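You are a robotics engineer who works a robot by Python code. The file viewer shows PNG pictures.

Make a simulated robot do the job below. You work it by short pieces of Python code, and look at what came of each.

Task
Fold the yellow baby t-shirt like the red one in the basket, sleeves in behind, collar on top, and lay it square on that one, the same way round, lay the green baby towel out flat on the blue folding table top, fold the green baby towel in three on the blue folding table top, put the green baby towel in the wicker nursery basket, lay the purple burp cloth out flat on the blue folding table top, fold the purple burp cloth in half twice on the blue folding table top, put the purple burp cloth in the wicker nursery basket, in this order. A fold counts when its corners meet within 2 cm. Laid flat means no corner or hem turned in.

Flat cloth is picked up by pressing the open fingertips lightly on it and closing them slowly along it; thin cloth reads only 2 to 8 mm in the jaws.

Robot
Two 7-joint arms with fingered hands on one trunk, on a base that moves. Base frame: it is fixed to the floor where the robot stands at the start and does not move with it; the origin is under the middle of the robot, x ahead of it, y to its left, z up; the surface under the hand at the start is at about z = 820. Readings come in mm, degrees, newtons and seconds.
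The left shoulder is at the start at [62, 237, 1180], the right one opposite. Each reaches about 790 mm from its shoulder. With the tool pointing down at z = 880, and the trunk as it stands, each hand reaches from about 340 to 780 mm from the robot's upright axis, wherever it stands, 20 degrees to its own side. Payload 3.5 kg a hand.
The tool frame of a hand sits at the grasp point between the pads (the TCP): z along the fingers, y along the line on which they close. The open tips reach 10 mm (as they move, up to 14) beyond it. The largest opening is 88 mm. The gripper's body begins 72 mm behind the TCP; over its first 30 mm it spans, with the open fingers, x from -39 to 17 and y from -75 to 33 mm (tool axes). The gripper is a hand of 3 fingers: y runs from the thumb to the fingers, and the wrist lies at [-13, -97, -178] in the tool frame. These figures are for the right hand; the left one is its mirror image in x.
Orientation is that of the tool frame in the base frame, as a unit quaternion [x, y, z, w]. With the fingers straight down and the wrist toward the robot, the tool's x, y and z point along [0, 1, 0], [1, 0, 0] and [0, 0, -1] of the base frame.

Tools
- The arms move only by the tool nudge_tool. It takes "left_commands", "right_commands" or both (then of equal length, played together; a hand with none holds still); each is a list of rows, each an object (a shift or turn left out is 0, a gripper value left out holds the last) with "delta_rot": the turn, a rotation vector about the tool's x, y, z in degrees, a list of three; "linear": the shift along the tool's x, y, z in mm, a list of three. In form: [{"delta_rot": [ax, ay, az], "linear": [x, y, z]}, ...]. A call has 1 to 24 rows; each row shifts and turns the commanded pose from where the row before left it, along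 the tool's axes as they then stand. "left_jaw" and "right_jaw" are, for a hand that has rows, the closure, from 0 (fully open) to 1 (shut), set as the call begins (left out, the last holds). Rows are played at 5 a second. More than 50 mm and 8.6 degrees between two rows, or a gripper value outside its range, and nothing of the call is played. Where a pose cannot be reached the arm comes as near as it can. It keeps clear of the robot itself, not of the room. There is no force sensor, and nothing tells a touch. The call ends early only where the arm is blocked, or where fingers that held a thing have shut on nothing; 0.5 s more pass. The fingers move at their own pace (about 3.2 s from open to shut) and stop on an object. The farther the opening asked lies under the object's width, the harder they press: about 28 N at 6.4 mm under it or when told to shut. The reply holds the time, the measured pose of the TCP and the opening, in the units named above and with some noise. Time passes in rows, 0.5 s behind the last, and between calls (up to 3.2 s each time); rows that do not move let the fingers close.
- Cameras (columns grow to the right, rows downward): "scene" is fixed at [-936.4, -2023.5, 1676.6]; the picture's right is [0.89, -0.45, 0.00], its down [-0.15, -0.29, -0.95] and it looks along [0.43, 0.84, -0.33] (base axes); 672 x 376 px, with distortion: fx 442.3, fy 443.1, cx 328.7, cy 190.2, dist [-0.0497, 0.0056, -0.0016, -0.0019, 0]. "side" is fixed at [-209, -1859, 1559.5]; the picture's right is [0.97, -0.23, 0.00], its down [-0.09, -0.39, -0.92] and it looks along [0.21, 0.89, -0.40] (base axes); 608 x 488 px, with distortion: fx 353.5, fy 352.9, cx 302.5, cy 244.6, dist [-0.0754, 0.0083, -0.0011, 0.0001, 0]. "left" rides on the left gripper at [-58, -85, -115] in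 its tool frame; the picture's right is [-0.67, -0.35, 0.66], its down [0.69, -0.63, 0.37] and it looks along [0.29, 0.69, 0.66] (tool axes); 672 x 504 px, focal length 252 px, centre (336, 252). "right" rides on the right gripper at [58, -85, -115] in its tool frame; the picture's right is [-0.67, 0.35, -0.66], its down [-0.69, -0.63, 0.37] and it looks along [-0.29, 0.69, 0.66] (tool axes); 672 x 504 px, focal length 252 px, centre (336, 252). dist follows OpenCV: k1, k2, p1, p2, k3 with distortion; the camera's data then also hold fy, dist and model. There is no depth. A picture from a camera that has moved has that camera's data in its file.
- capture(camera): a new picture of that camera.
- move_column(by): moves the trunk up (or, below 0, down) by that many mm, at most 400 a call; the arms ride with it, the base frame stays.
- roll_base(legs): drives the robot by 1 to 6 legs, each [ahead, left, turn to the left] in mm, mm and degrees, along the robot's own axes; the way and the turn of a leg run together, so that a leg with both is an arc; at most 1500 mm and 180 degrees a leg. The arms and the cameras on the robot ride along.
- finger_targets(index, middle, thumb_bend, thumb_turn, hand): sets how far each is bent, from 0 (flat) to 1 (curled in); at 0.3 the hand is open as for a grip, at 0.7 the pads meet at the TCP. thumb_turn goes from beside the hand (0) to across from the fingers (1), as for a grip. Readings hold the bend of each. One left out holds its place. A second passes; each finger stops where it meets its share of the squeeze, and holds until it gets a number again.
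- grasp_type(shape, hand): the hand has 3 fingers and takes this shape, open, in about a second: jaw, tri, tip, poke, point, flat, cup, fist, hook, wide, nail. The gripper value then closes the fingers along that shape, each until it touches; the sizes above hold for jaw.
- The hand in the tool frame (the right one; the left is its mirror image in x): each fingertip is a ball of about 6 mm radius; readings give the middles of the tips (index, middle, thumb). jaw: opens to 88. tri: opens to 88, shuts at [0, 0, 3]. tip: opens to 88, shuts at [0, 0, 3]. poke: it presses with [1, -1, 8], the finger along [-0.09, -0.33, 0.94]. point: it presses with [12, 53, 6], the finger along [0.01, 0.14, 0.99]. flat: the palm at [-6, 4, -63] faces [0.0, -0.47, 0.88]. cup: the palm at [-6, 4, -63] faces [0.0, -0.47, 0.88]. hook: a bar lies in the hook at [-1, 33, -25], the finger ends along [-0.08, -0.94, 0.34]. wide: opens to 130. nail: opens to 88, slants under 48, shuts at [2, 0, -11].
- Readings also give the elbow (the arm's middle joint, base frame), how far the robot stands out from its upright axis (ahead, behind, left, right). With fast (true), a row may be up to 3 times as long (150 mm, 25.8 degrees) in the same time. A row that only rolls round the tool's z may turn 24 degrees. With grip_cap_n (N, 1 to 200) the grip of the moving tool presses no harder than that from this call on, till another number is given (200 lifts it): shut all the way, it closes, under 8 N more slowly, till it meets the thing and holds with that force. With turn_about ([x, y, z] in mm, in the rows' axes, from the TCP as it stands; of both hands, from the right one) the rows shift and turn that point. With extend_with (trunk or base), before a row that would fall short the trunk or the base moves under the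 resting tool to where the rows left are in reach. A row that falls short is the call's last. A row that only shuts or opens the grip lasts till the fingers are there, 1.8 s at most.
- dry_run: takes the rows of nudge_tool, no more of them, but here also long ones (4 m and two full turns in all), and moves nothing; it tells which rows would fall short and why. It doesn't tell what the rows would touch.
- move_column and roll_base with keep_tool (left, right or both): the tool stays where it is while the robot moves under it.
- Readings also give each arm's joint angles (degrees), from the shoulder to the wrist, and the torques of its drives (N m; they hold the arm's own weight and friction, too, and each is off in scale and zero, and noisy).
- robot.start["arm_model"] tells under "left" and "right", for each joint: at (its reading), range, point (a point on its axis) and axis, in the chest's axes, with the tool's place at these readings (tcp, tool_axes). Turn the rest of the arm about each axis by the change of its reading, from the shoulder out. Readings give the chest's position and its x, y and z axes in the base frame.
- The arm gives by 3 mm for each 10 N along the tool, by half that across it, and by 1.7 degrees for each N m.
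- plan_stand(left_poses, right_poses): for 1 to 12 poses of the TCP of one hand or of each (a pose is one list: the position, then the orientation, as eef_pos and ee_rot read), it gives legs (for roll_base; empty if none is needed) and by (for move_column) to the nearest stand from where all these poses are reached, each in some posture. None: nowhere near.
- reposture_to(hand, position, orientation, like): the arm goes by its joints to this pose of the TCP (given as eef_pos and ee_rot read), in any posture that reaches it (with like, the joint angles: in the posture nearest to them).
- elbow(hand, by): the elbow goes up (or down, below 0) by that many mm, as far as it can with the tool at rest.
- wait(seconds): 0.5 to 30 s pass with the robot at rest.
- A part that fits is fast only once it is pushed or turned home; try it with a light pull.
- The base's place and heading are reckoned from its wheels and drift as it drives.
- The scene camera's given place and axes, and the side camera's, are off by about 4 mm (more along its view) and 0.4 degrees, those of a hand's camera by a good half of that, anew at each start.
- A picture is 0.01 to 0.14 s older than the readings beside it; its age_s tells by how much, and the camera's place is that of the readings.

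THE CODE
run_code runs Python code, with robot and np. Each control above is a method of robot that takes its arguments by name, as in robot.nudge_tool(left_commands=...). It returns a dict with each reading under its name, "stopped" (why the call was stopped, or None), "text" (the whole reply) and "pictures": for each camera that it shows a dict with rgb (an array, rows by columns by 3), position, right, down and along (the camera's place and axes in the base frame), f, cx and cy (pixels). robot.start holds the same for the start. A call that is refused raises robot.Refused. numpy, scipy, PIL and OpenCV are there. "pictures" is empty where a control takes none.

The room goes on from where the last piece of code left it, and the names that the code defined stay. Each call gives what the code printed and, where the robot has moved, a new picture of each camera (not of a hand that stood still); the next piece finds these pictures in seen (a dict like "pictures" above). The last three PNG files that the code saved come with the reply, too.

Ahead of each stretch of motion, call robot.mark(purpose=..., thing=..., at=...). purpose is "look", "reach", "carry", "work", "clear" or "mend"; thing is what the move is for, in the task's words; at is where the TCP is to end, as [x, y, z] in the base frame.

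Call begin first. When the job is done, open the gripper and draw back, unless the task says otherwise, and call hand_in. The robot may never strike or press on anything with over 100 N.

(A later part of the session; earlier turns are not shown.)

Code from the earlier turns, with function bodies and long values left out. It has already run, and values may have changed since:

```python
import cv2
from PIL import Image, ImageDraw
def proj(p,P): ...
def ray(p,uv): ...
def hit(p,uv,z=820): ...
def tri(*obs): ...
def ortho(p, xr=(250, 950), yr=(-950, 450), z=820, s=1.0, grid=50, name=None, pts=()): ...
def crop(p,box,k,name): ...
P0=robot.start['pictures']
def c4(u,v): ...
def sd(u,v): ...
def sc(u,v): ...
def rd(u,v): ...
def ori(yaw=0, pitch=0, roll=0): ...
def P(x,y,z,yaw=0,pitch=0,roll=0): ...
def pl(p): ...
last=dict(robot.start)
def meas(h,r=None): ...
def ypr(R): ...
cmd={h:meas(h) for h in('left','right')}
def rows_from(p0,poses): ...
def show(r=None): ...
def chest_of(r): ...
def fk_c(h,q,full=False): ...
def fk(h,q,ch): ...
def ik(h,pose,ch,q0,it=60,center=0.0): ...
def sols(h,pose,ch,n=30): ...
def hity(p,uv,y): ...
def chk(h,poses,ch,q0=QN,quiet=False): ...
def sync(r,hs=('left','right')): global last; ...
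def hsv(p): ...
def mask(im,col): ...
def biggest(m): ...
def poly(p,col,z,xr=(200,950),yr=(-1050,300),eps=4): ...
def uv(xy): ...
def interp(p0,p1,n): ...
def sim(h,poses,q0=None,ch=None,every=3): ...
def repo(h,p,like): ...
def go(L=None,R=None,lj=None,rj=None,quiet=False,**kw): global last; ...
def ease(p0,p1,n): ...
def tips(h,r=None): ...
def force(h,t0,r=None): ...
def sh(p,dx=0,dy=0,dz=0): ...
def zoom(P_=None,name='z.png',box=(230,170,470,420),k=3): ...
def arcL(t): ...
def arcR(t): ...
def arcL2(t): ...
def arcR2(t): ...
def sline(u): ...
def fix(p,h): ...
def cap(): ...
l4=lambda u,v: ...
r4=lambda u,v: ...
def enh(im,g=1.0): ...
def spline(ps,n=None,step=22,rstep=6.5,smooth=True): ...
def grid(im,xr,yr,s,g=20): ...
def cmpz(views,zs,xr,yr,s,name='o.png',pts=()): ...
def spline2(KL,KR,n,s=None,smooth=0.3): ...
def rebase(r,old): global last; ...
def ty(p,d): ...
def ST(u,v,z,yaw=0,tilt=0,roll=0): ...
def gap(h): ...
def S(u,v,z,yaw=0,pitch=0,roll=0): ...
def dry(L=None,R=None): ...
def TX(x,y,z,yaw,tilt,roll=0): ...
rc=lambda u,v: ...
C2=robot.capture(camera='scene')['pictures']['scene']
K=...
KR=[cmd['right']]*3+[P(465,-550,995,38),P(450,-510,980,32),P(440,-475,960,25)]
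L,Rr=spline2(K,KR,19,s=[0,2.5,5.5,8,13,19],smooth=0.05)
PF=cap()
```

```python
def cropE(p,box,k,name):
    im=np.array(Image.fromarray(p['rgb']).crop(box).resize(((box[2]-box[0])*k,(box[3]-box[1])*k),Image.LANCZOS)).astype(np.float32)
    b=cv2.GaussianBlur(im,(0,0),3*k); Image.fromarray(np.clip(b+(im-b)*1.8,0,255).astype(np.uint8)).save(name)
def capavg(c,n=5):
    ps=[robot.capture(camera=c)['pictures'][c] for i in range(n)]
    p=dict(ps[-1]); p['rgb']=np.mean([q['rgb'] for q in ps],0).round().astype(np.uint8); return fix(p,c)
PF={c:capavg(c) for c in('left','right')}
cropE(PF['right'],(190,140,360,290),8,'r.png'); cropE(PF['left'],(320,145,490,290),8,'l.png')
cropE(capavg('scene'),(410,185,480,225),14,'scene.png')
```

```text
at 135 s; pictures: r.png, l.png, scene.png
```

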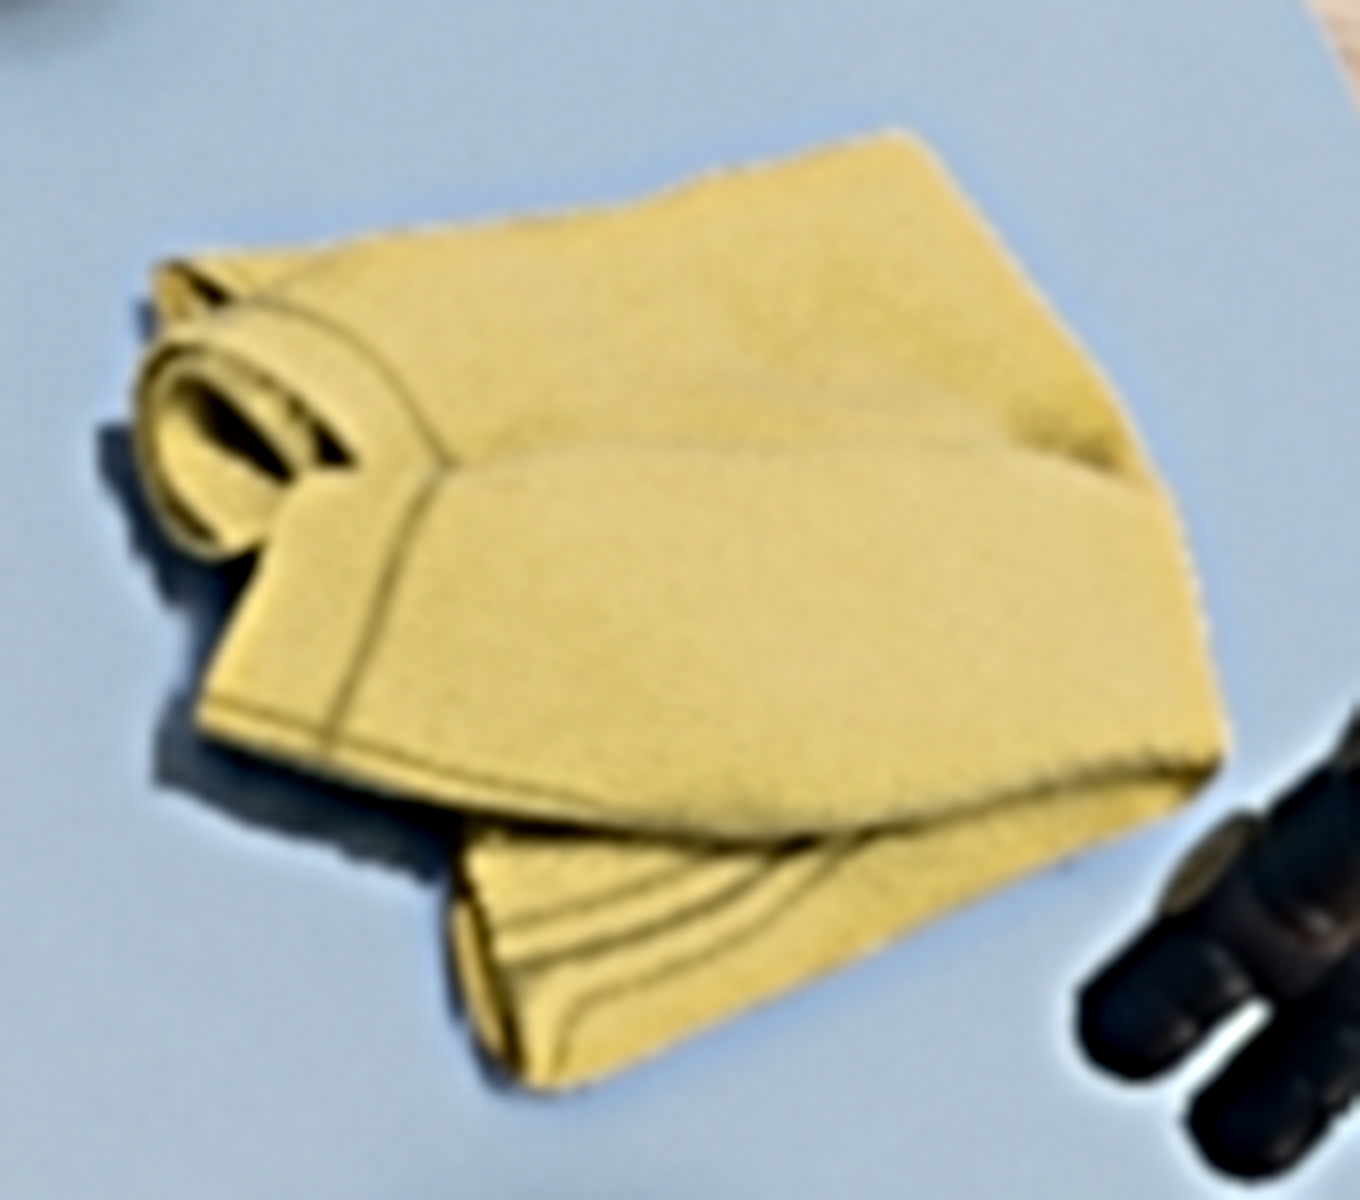

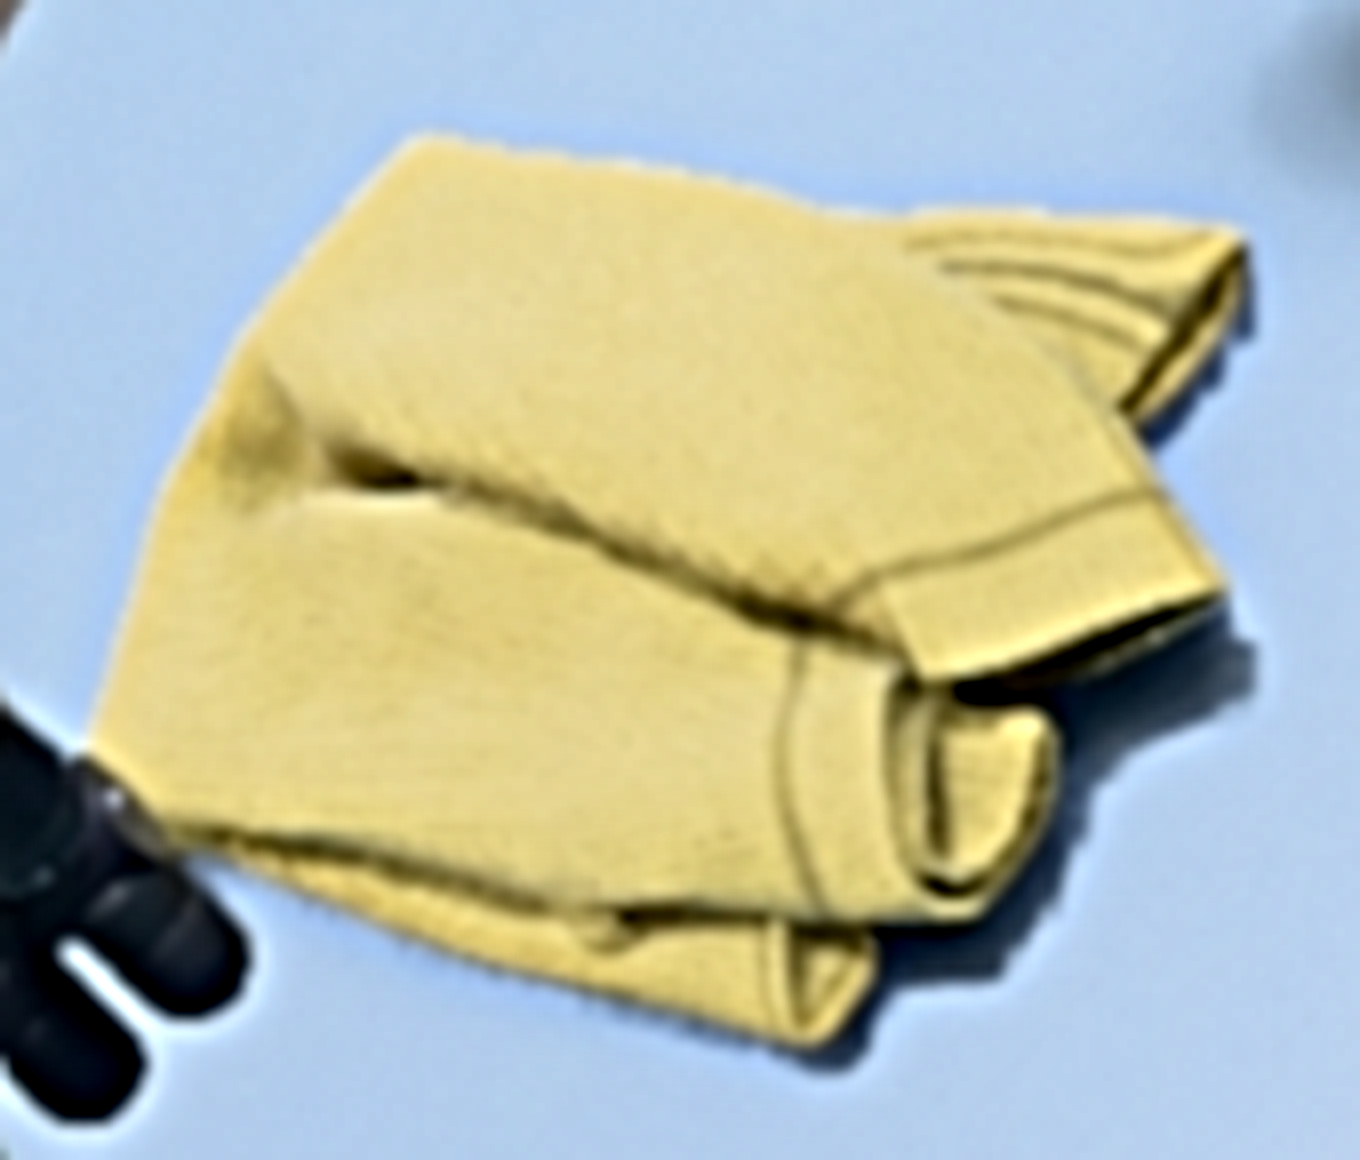

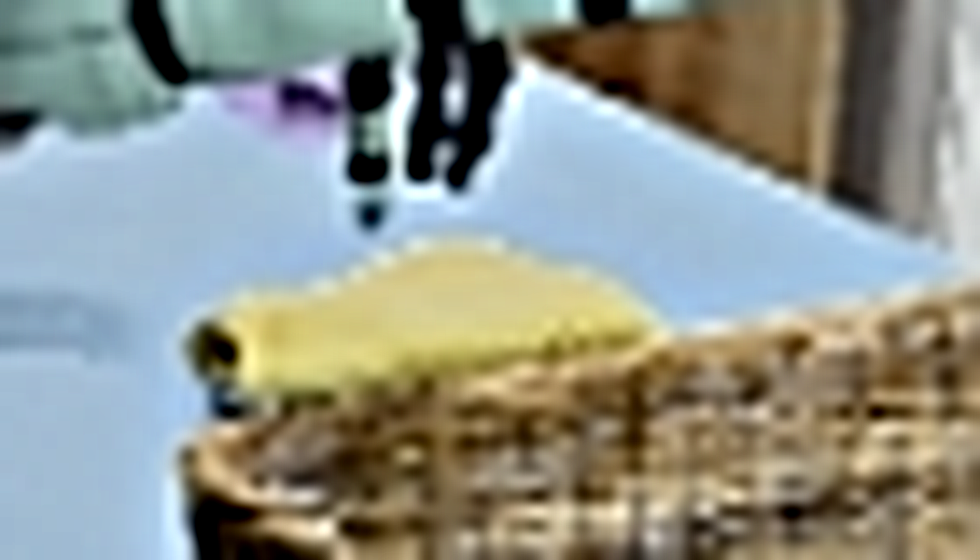

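```python
r8=lambda u,v:(190+u/8-.5,140+v/8-.5); l8=lambda u,v:(320+u/8-.5,145+v/8-.5)
for n,a,b in[('R seam corner',(1225,590),(198,718)),('R hemline at seam',(1160,492),(325,762)),('R hem/valley top',(925,683),(300,472)),('lip tip',(1050,722),(215,555)),('roll top edge',(892,700),(330,425)),('roll left edge',(975,912),(150,365)),('R shoulder',(1243,245),(545,1088)),('L shoulder',(815,1042),(160,268)),('fold R',(425,140),(1225,755)),('fold L',(92,750),(900,132)),('dimple',(340,465),(1110,462))]:
    print(n,tri((PF['left'],l8(*a)),(PF['right'],r8(*b))))
```

```text
R seam corner (array([ 457. , -374.4,  846. ]), [1.5, 1.5])
R hemline at seam (array([ 468.2, -384.2,  848.3]), [1.7, 1.7])
R hem/valley top (array([ 477.7, -350.3,  858.7]), [2.5, 2.5])
lip tip (array([ 469. , -353.8,  845.6]), [1.8, 1.8])
roll top edge (array([ 480.6, -346.6,  861.9]), [0.9, 0.9])
roll left edge (array([ 468.7, -328.5,  847.4]), [0.8, 0.8])
R shoulder (array([ 484.8, -430.1,  829.6]), [0.5, 0.5])
L shoulder (array([ 484.3, -307.8,  836.5]), [0.5, 0.5])
fold R (array([ 614.8, -425.1,  857.3]), [0.2, 0.2])
fold L (array([ 609. , -303.9,  863.2]), [1.4, 1.4])
dimple (array([ 611.2, -369. ,  855.6]), [9.2, 9.2])
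at 135 s; pictures: none, as the robot has not moved
```

```python
for h in cmd: cmd[h]=(cmd[h][0]+0.6*(meas(h)[0]-cmd[h][0]),cmd[h][1])
robot.mark(purpose='mend',thing='yellow baby t-shirt',at=[466,-374,849])
gr=P(466,-374,849,10,15)
go(None,spline([cmd['right'],P(452,-395,905,14,12),sh(gr,-4,0,15),gr],9),rj=0.68)
PF=cap(); zoom(PF,name='z0.png')
cs=[0.15,0.35,0.55,0.75,0.92,1]
go(None,[sh(ty(gr,4*c),0,0,-1*c) for c in cs],rj=1); print(gap('right'))
go(None,spline([cmd['right'],P(474,-385,875,12,10),P(490,-430,895,18,5),P(505,-470,895,22,0)],9)); print(gap('right'))
PF={c:capavg(c,3) for c in('left','right')}
cropE(PF['left'],(320,90,520,290),6,'l.png')
```

```text
t 137.7 stopped None base [22.0, -374.8, -0.0] chest [57.6, -371.4, 1102.8]
  left [ 449.7 -263.6  959.9] [-25.1  -0.1  -0.2] err [-0.1  0.9  0.1] w 37.5 q [ 87.  69. -63. 139.  89. -89.  95.] elb [331.0, 74.0, 1135.0]
  right [ 465.8 -374.3  849.1] [10.4 15.  -0.1] err [-0.2 -0.3  0.1] w 28.0 q [  96.   36.  -97.  128.   58. -108.  148.] elb [413.0, -667.0, 1100.0]
t 140.1 stopped None base [22.0, -374.8, -0.0] chest [57.6, -371.4, 1102.8]
  left [ 449.7 -263.7  960. ] [-25.1  -0.1  -0.2] err [-0.1  0.8  0.2] w 37.5 q [ 87.  69. -63. 139.  89. -89.  95.] elb [331.0, 74.0, 1135.0]
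  right [ 469.  -373.4  847.7] [10.4 15.  -0.1] err [-0.9 -0.1 -0.3] w 0.0 q [  96.   36.  -97.  128.   58. -107.  148.] elb [413.0, -667.0, 1099.0]
-2.9
t 142.4 stopped None base [22.0, -374.8, -0.0] chest [57.6, -372.1, 1102.8]
  left [ 449.7 -264.2  960. ] [-25.1  -0.1  -0.1] err [-0.1  0.3  0.2] w 37.5 q [ 87.  69. -63. 139.  89. -89.  95.] elb [331.0, 74.0, 1135.0]
  right [ 504.8 -470.6  895.4] [21.8  0.2  0.1] err [-0.2 -0.6  0.4] w 0.0 q [100.  64. -91. 127.  70. -69.  97.] elb [355.0, -786.0, 1164.0]
4.4
at 142 s; pictures: scene, right, side, z0.png, l.png
```

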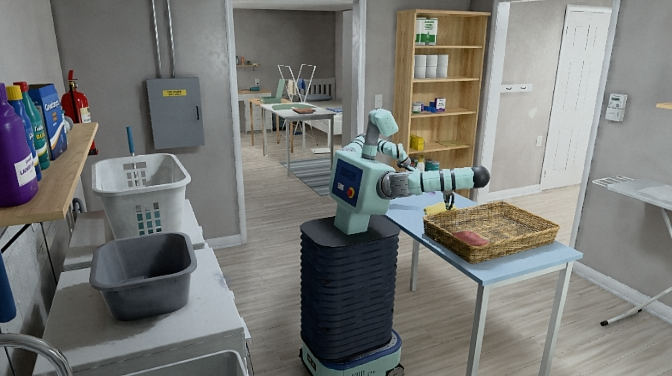

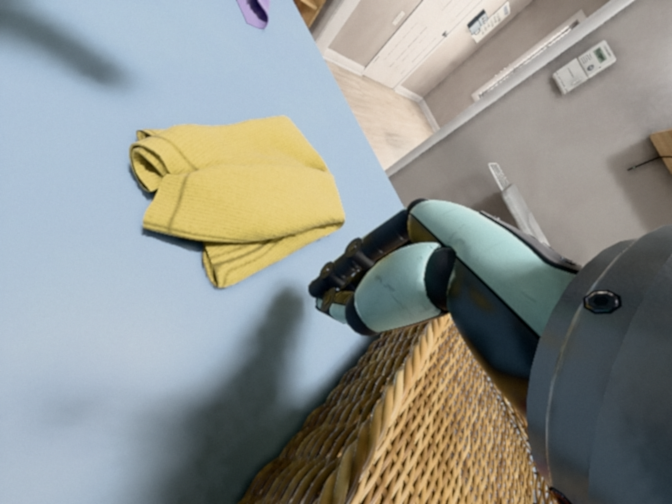

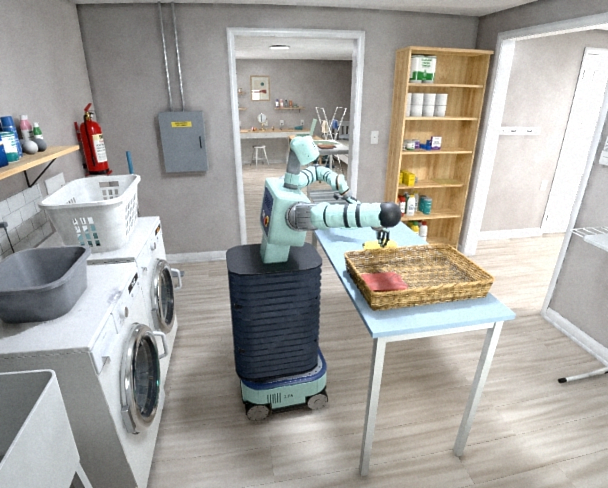

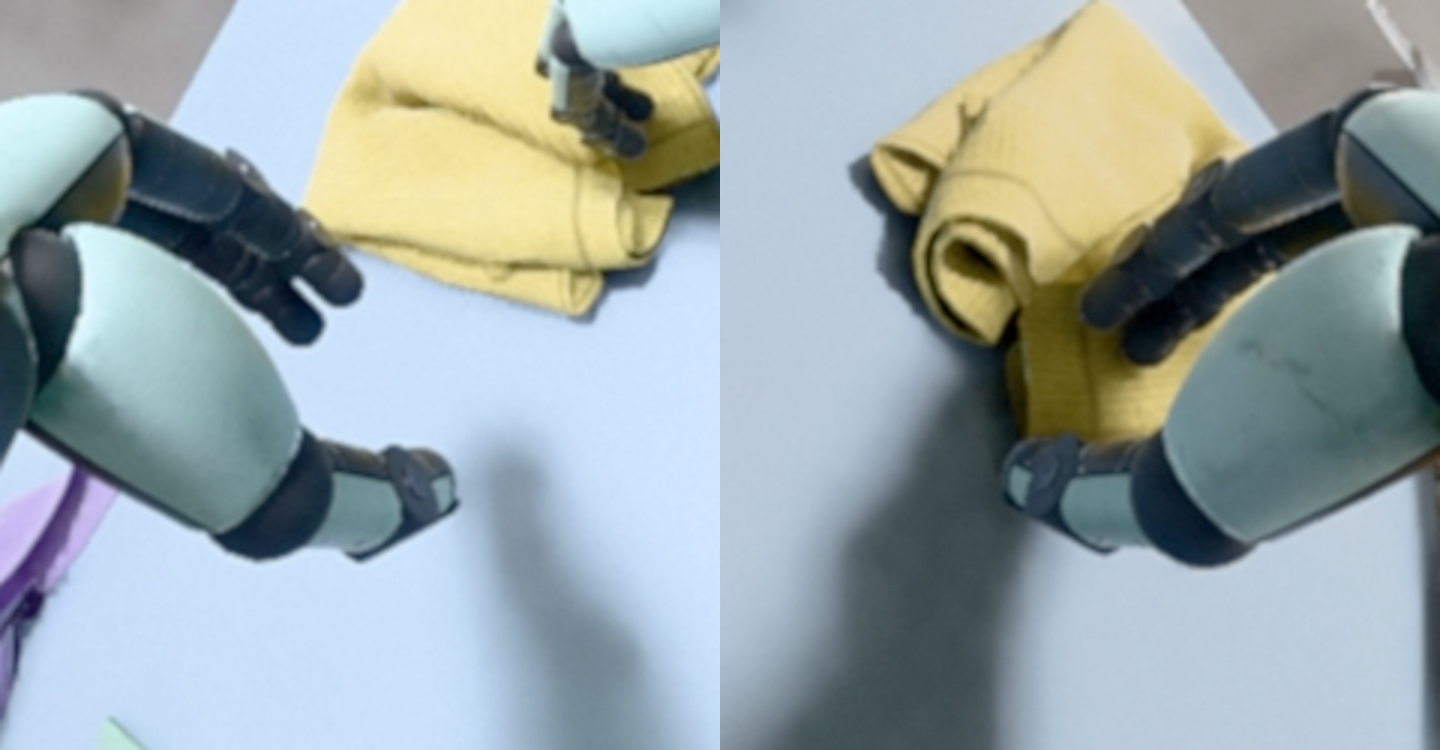

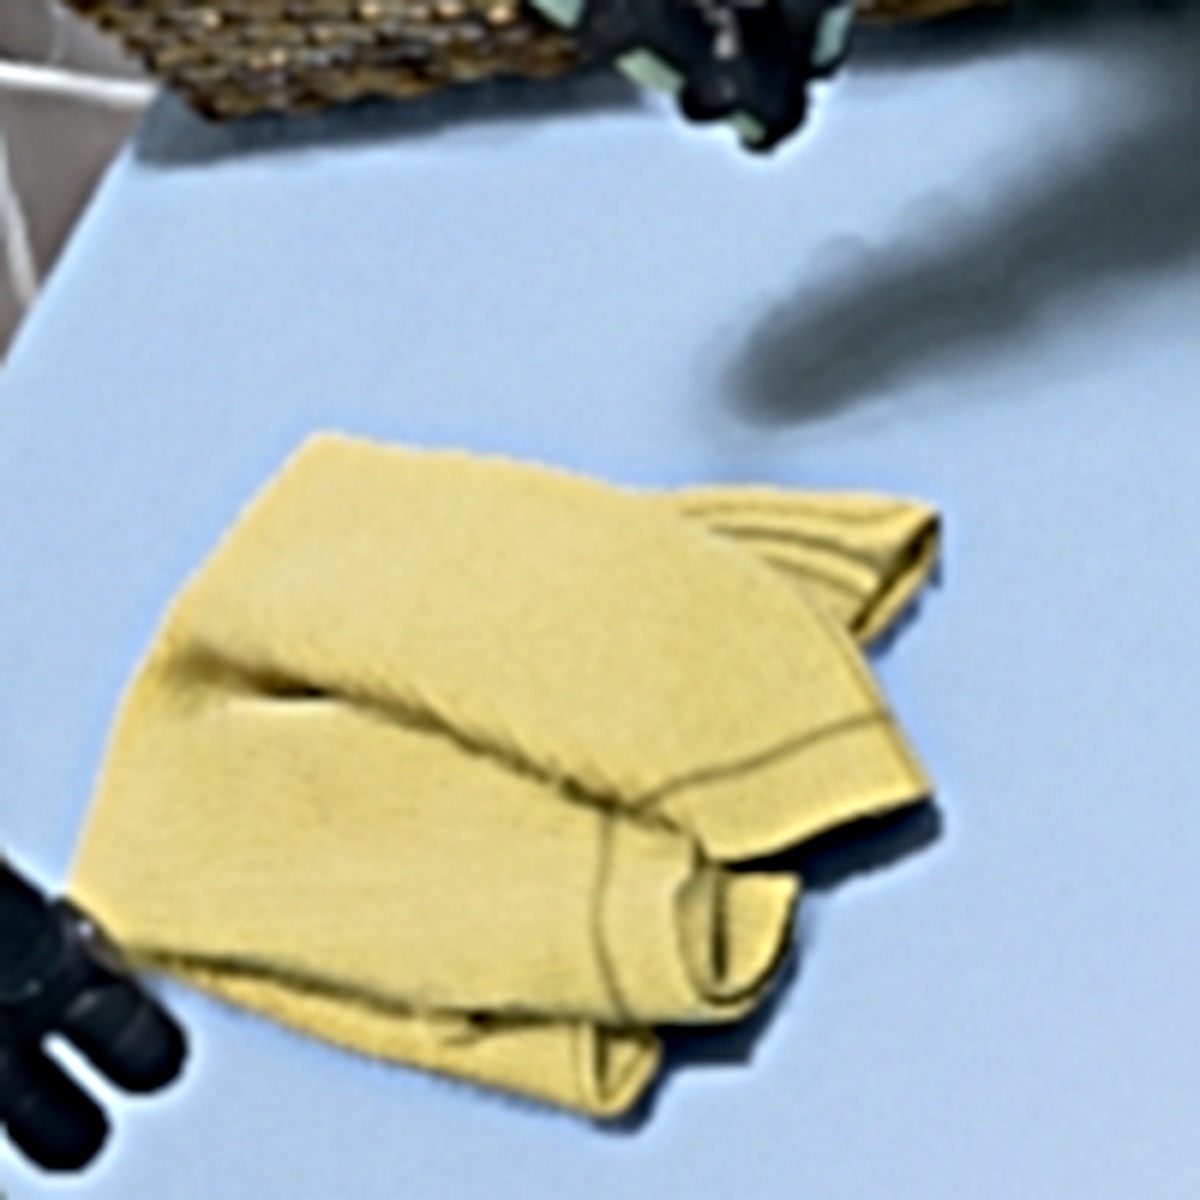

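```python
robot.mark(purpose='mend',thing='yellow baby t-shirt',at=[262,-420,833])
gl=P(497,-311,833,-28); gr=P(497,-419,833,28)
L,Rr=spline2([cmd['left'],P(490,-298,885,-28),sh(gl,0,3,18),gl],[cmd['right'],P(499,-435,880,27),sh(gr,0,-2,18),gr],10)
go(L,Rr,lj=0.9,rj=0.9)
PF=cap(); _=zoom(PF)
a=ortho(PF['right'],(220,420),(-520,-200),820,3,20); b=ortho(P0['right'],(220,420),(-520,-200),820,3,20); Image.fromarray(np.hstack([a,b])).save('o.png')
```

```text
t 144.8 stopped None base [22.0, -374.8, -0.0] chest [56.6, -371.9, 1104.0]
  left [ 496.1 -311.2  834.8] [-27.7  -0.   -0.3] err [-0.9 -0.2  1.8] w 10.2 q [ 72.  52. -70. 122.  64. -81.  87.] elb [358.0, 27.0, 1035.0]
  right [ 496.1 -419.1  833.5] [28.   0.2 -0.1] err [-0.9 -0.1  0.5] w 11.0 q [ 93.  52. -93. 121.  59. -68.  99.] elb [386.0, -743.0, 1116.0]
at 145 s; pictures: scene, right, left, side, z.png, o.png
```

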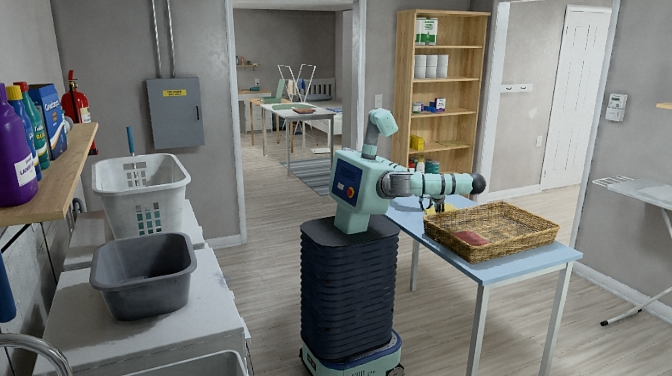

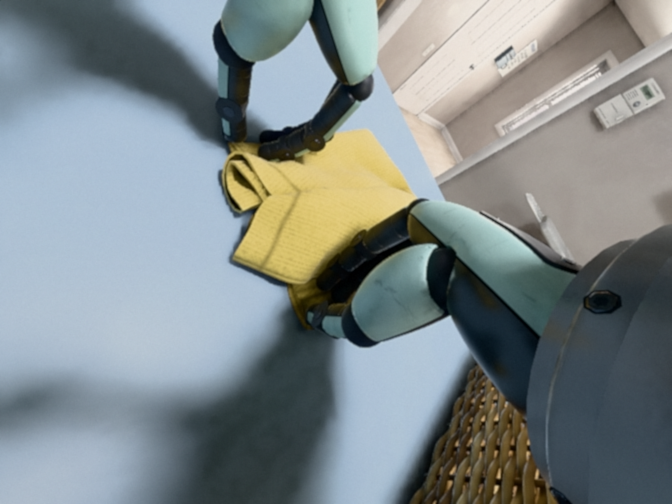

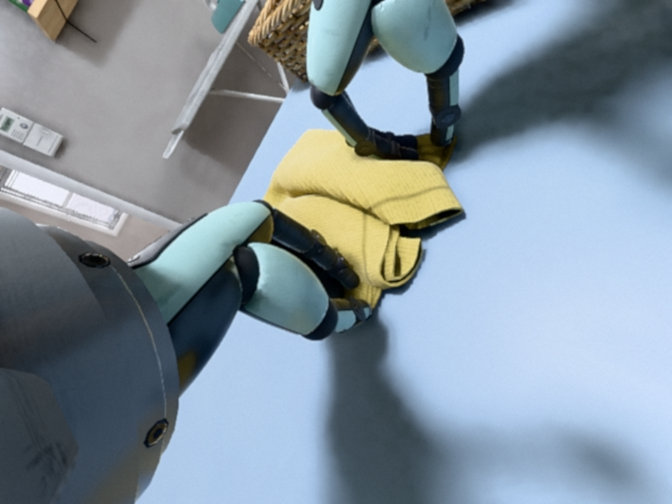

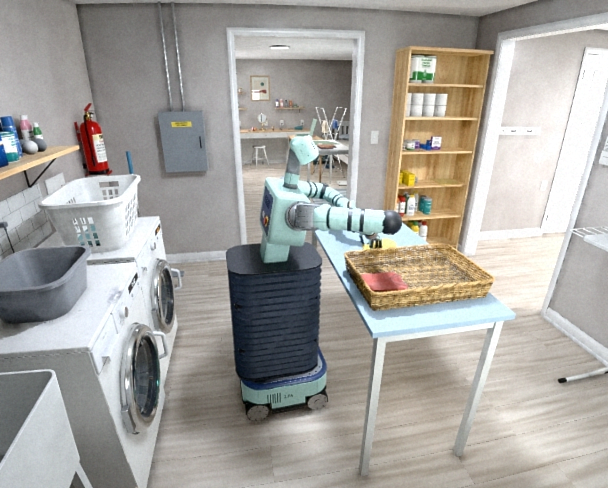

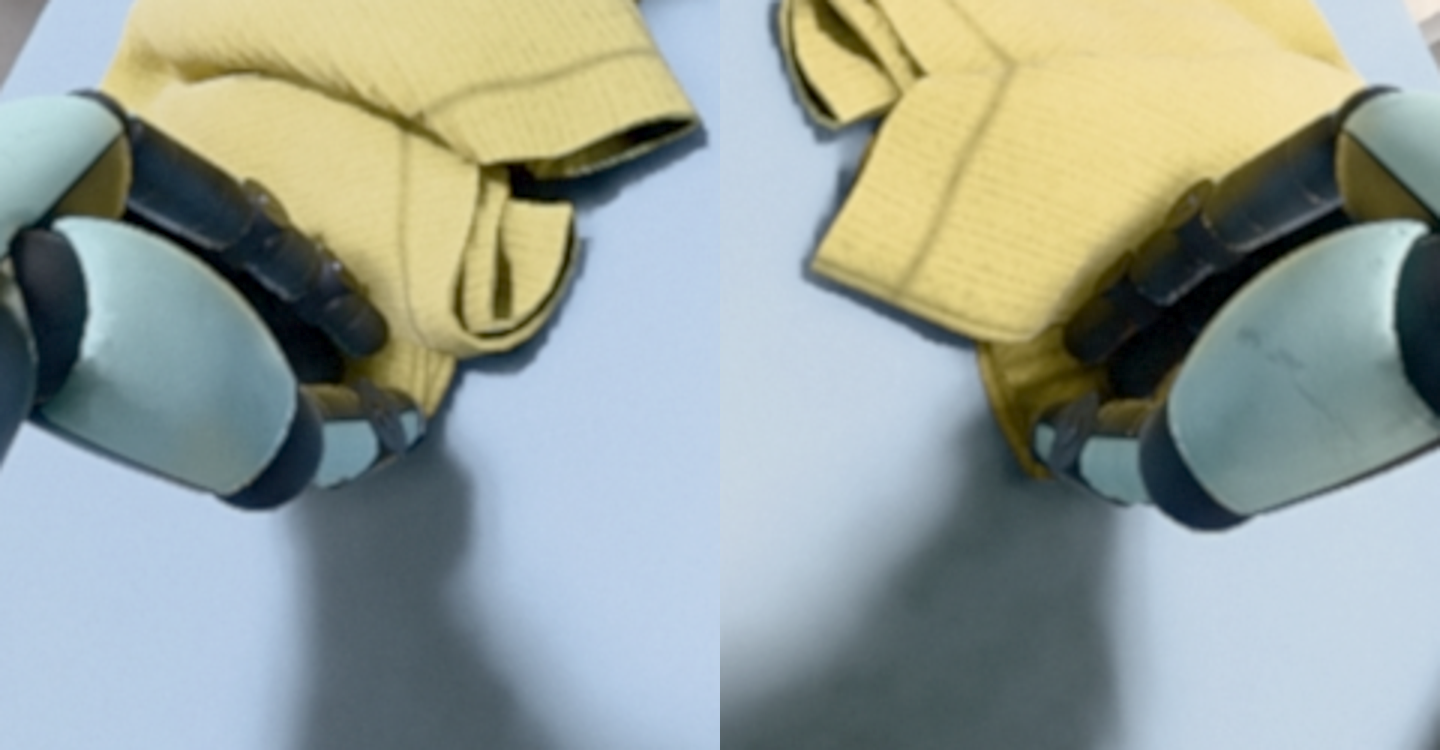

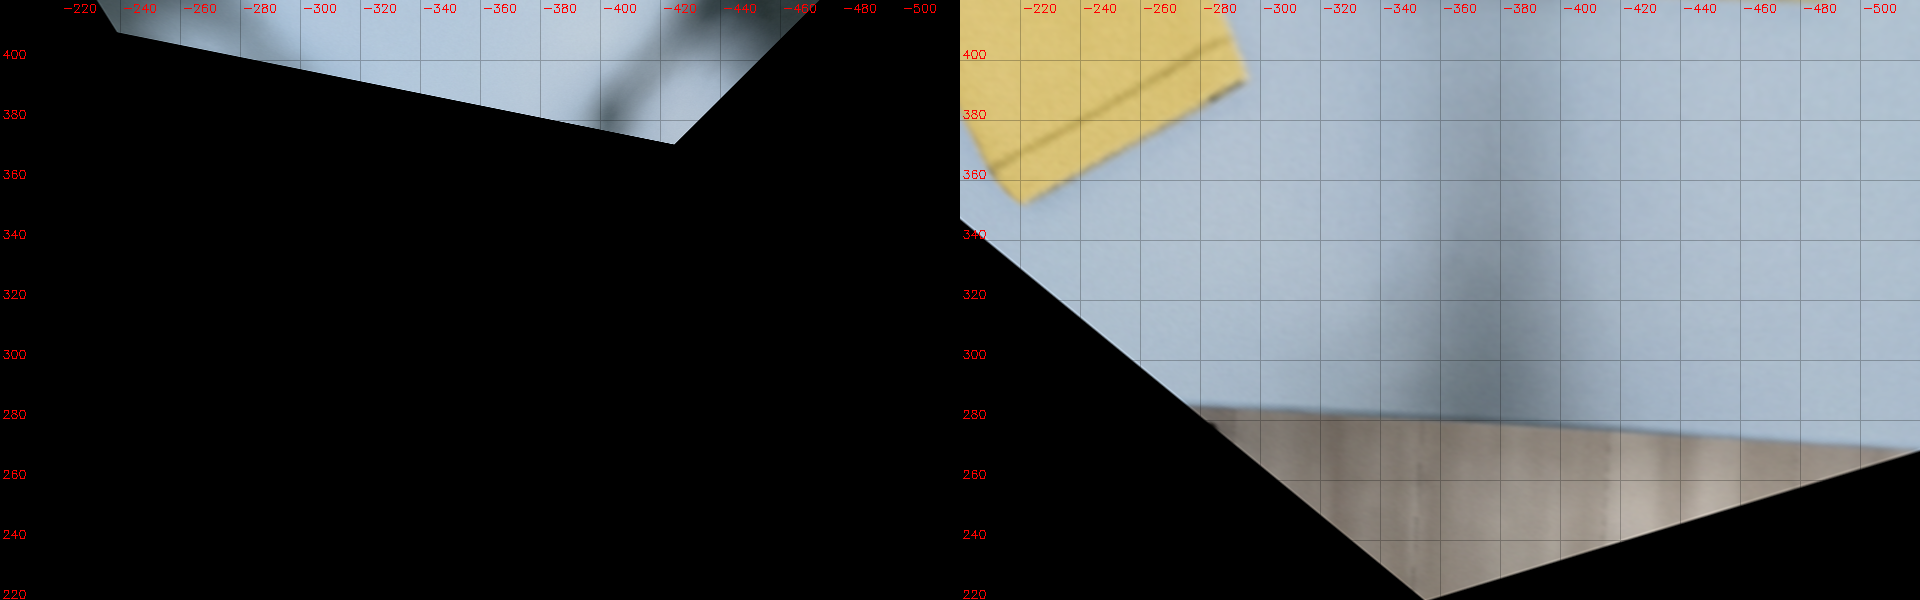

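```python
l0,r0=cmd['left'],sh(cmd['right'],0,0,-1.5)
go([l0]+ease(l0,sh(l0,-58),6),[r0]+ease(r0,sh(r0,-62),6))
PF=cap(); zoom(PF,name='z0.png')
r=robot.roll_base(legs=[[-152,40,0]]); rebase(r,last); show()
PF={c:capavg(c,3) for c in('left','right')}; _=zoom(PF)
```

```text
t 147.0 stopped None base [22.0, -374.8, -0.0] chest [56.6, -372.0, 1103.9]
  left [ 439.6 -311.2  834.9] [-27.7   0.1  -0.3] err [ 0.6 -0.2  1.9] w 10.0 q [ 70.  52. -72. 133.  62. -90.  98.] elb [351.0, 33.0, 1027.0]
  right [ 435.1 -419.9  833. ] [28.   0.3 -0.2] err [ 0.1 -0.9  1.5] w 5.5 q [ 91.  52. -94. 133.  57. -79. 111.] elb [384.0, -746.0, 1106.0]
t 149.0 stopped None base [-128.2, -329.9, 0.5] chest [-95.9, -331.3, 1104.0]
  left [ 286.7 -269.   834.6] [-27.6  -0.1  -0.4] err [ 0.6 -0.2  1.9] w 10.2 q [ 70.  52. -72. 133.  62. -90.  98.] elb [198.0, 75.0, 1027.0]
  right [ 283.1 -377.3  832.7] [28.3  0.2 -0.1] err [ 0.1 -0.9  1.5] w 5.2 q [ 91.  52. -94. 133.  57. -79. 111.] elb [233.0, -704.1, 1106.0]
at 149 s; pictures: scene, right, left, side, z0.png, z.png
```

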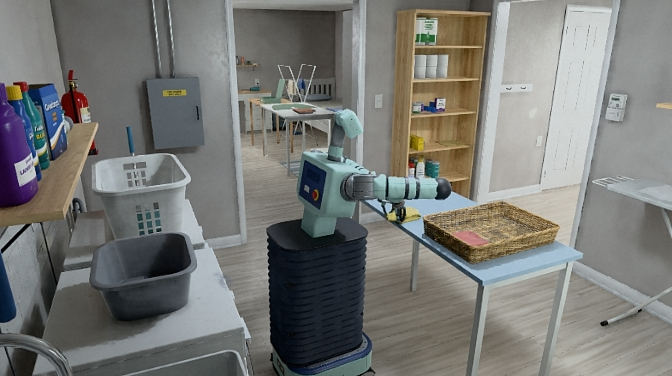

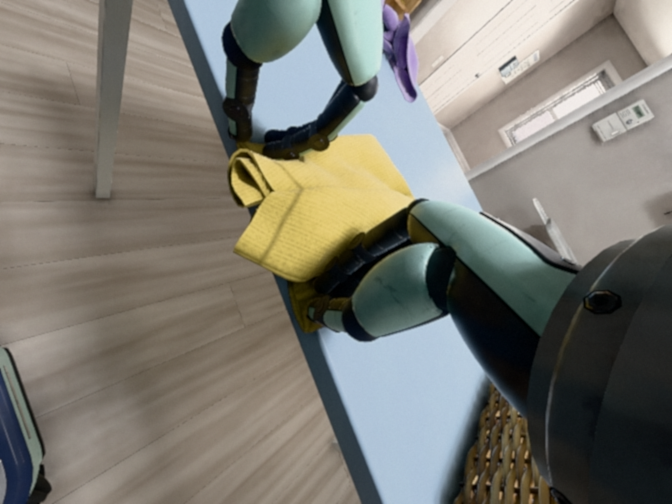

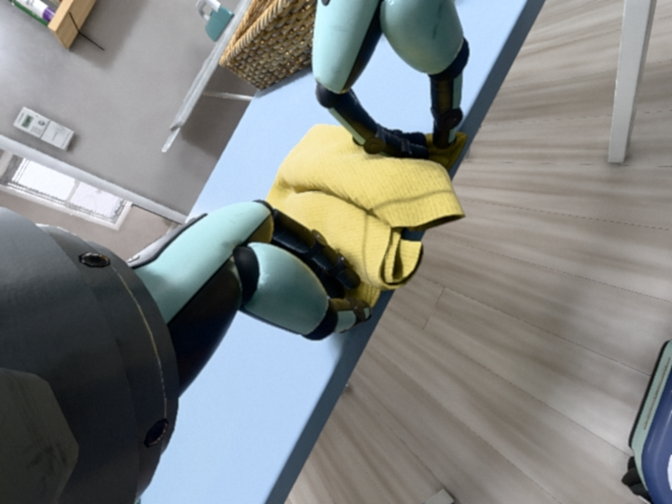

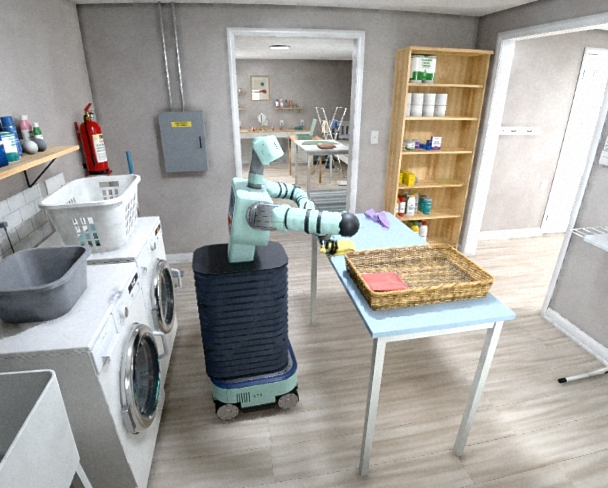

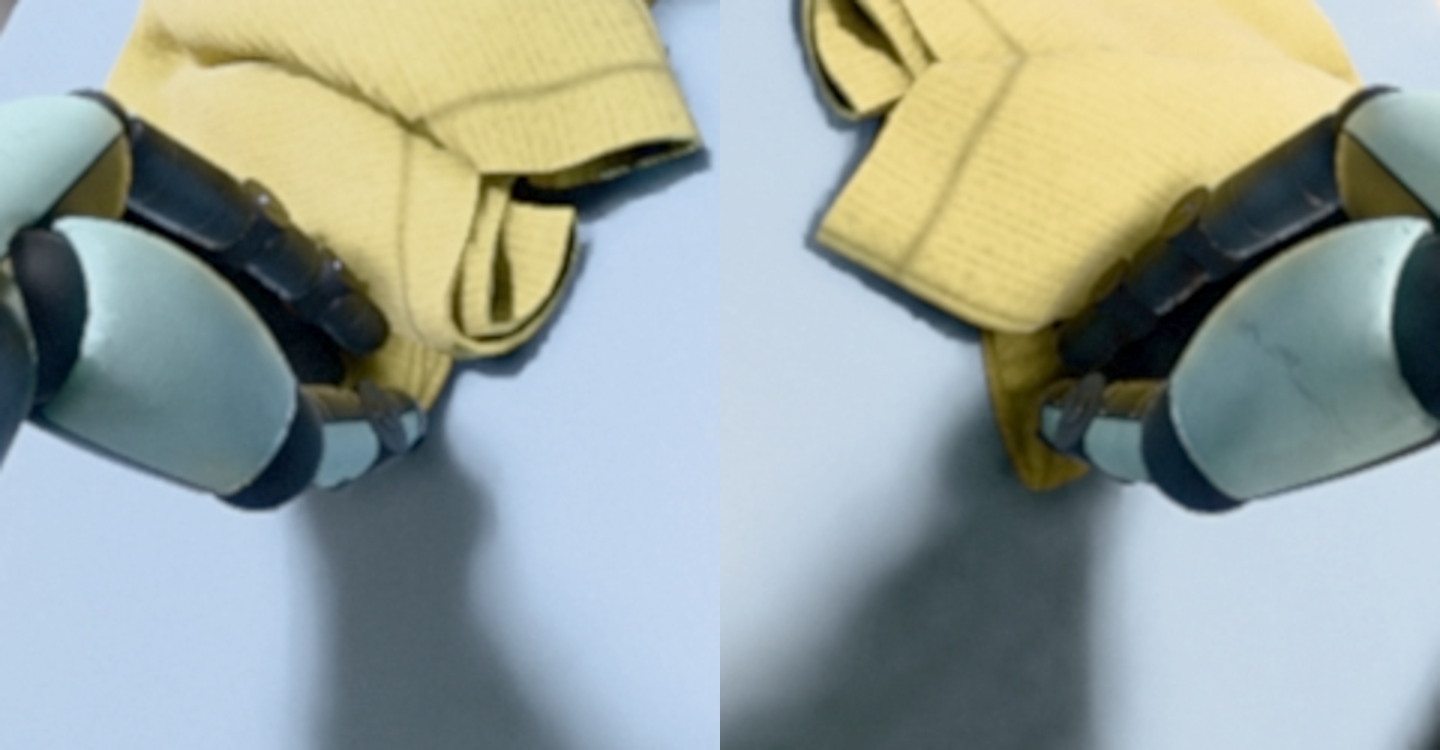

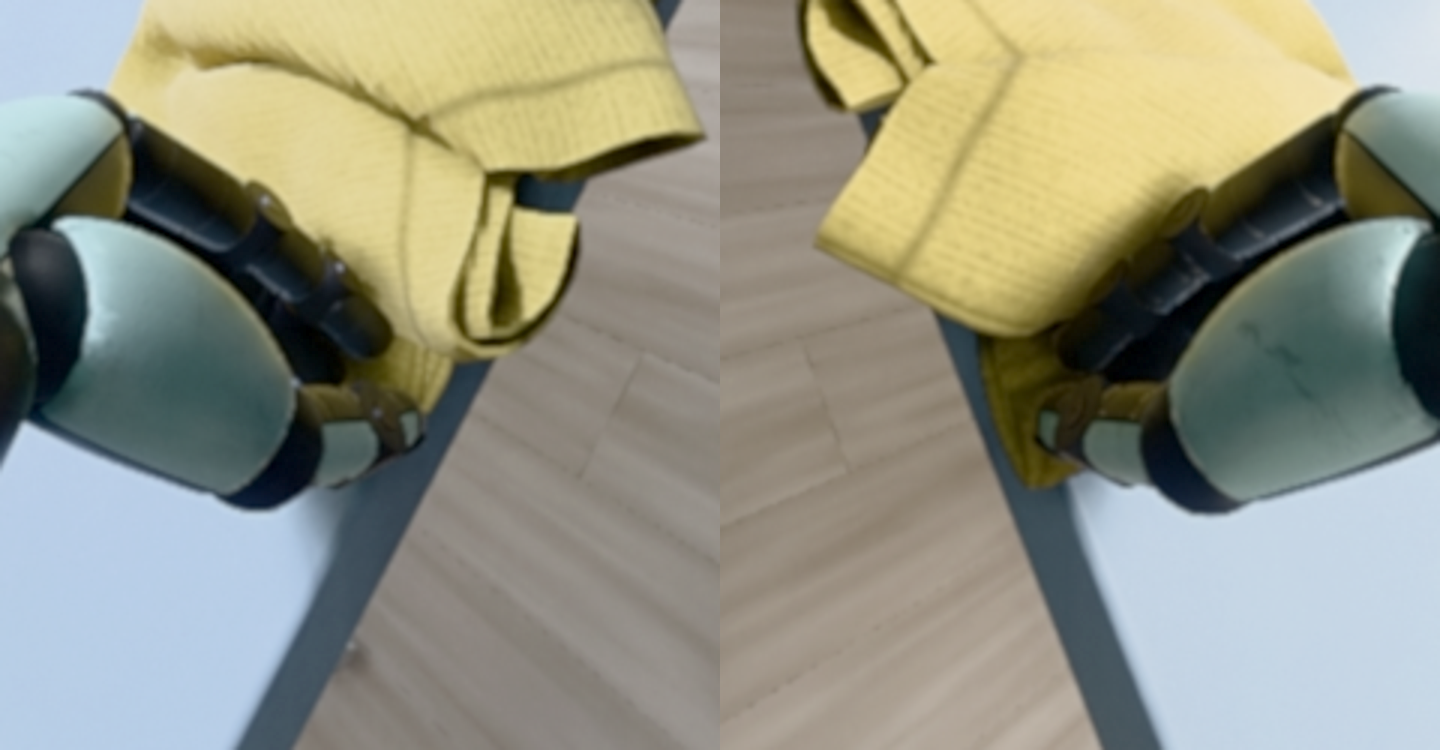

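```python
l0,r0=cmd['left'],cmd['right']
KL=[l0,sh(l0,-6,0,0),sh(l0,0,2,22),sh(l0,30,3,38),sh(l0,52,2,22),sh(l0,52,0,3)]
KR=[r0,sh(r0,-6,0,0),sh(r0,0,-2,22),sh(r0,30,-4,38),sh(r0,52,-2,22),sh(r0,52,0,4)]
L,Rr=spline2(KL,KR,10,s=[0,1,3,5,7,9.5],smooth=0)
go(L,Rr)
go(ease(cmd['left'],sh(cmd['left'],-27),4),ease(cmd['right'],sh(cmd['right'],-27),4))
PF={c:capavg(c,3) for c in('left','right')}; _=zoom(PF,box=(260,170,540,440),k=3)
```

```text
t 152.0 stopped None base [-128.0, -329.9, 0.5] chest [-95.4, -331.3, 1104.1]
  left [ 338.5 -268.9  838.5] [-27.6  -0.1  -0.4] err [ 0.4 -0.1  2.8] w 10.2 q [ 72.  52. -69. 123.  65. -83.  87.] elb [203.0, 70.0, 1033.0]
  right [ 334.9 -377.3  838.7] [28.3  0.2 -0.1] err [-0.1 -0.9  3.5] w 9.2 q [ 91.  52. -91. 123.  60. -71. 100.] elb [232.0, -706.0, 1111.0]
t 153.2 stopped None base [-128.0, -329.9, 0.5] chest [-95.2, -331.3, 1103.1]
  left [ 311.7 -268.7  838.2] [-27.6  -0.1  -0.4] err [0.6 0.1 2.5] w 10.2 q [ 71.  52. -69. 129.  64. -87.  93.] elb [200.0, 74.0, 1029.0]
  right [ 309.2 -377.5  838.8] [28.2  0.5 -0.1] err [ 1.2 -1.1  3.6] w 9.8 q [ 92.  53. -92. 129.  59. -75. 106.] elb [232.0, -707.0, 1111.0]
at 153 s; pictures: scene, right, left, side, z.png
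```

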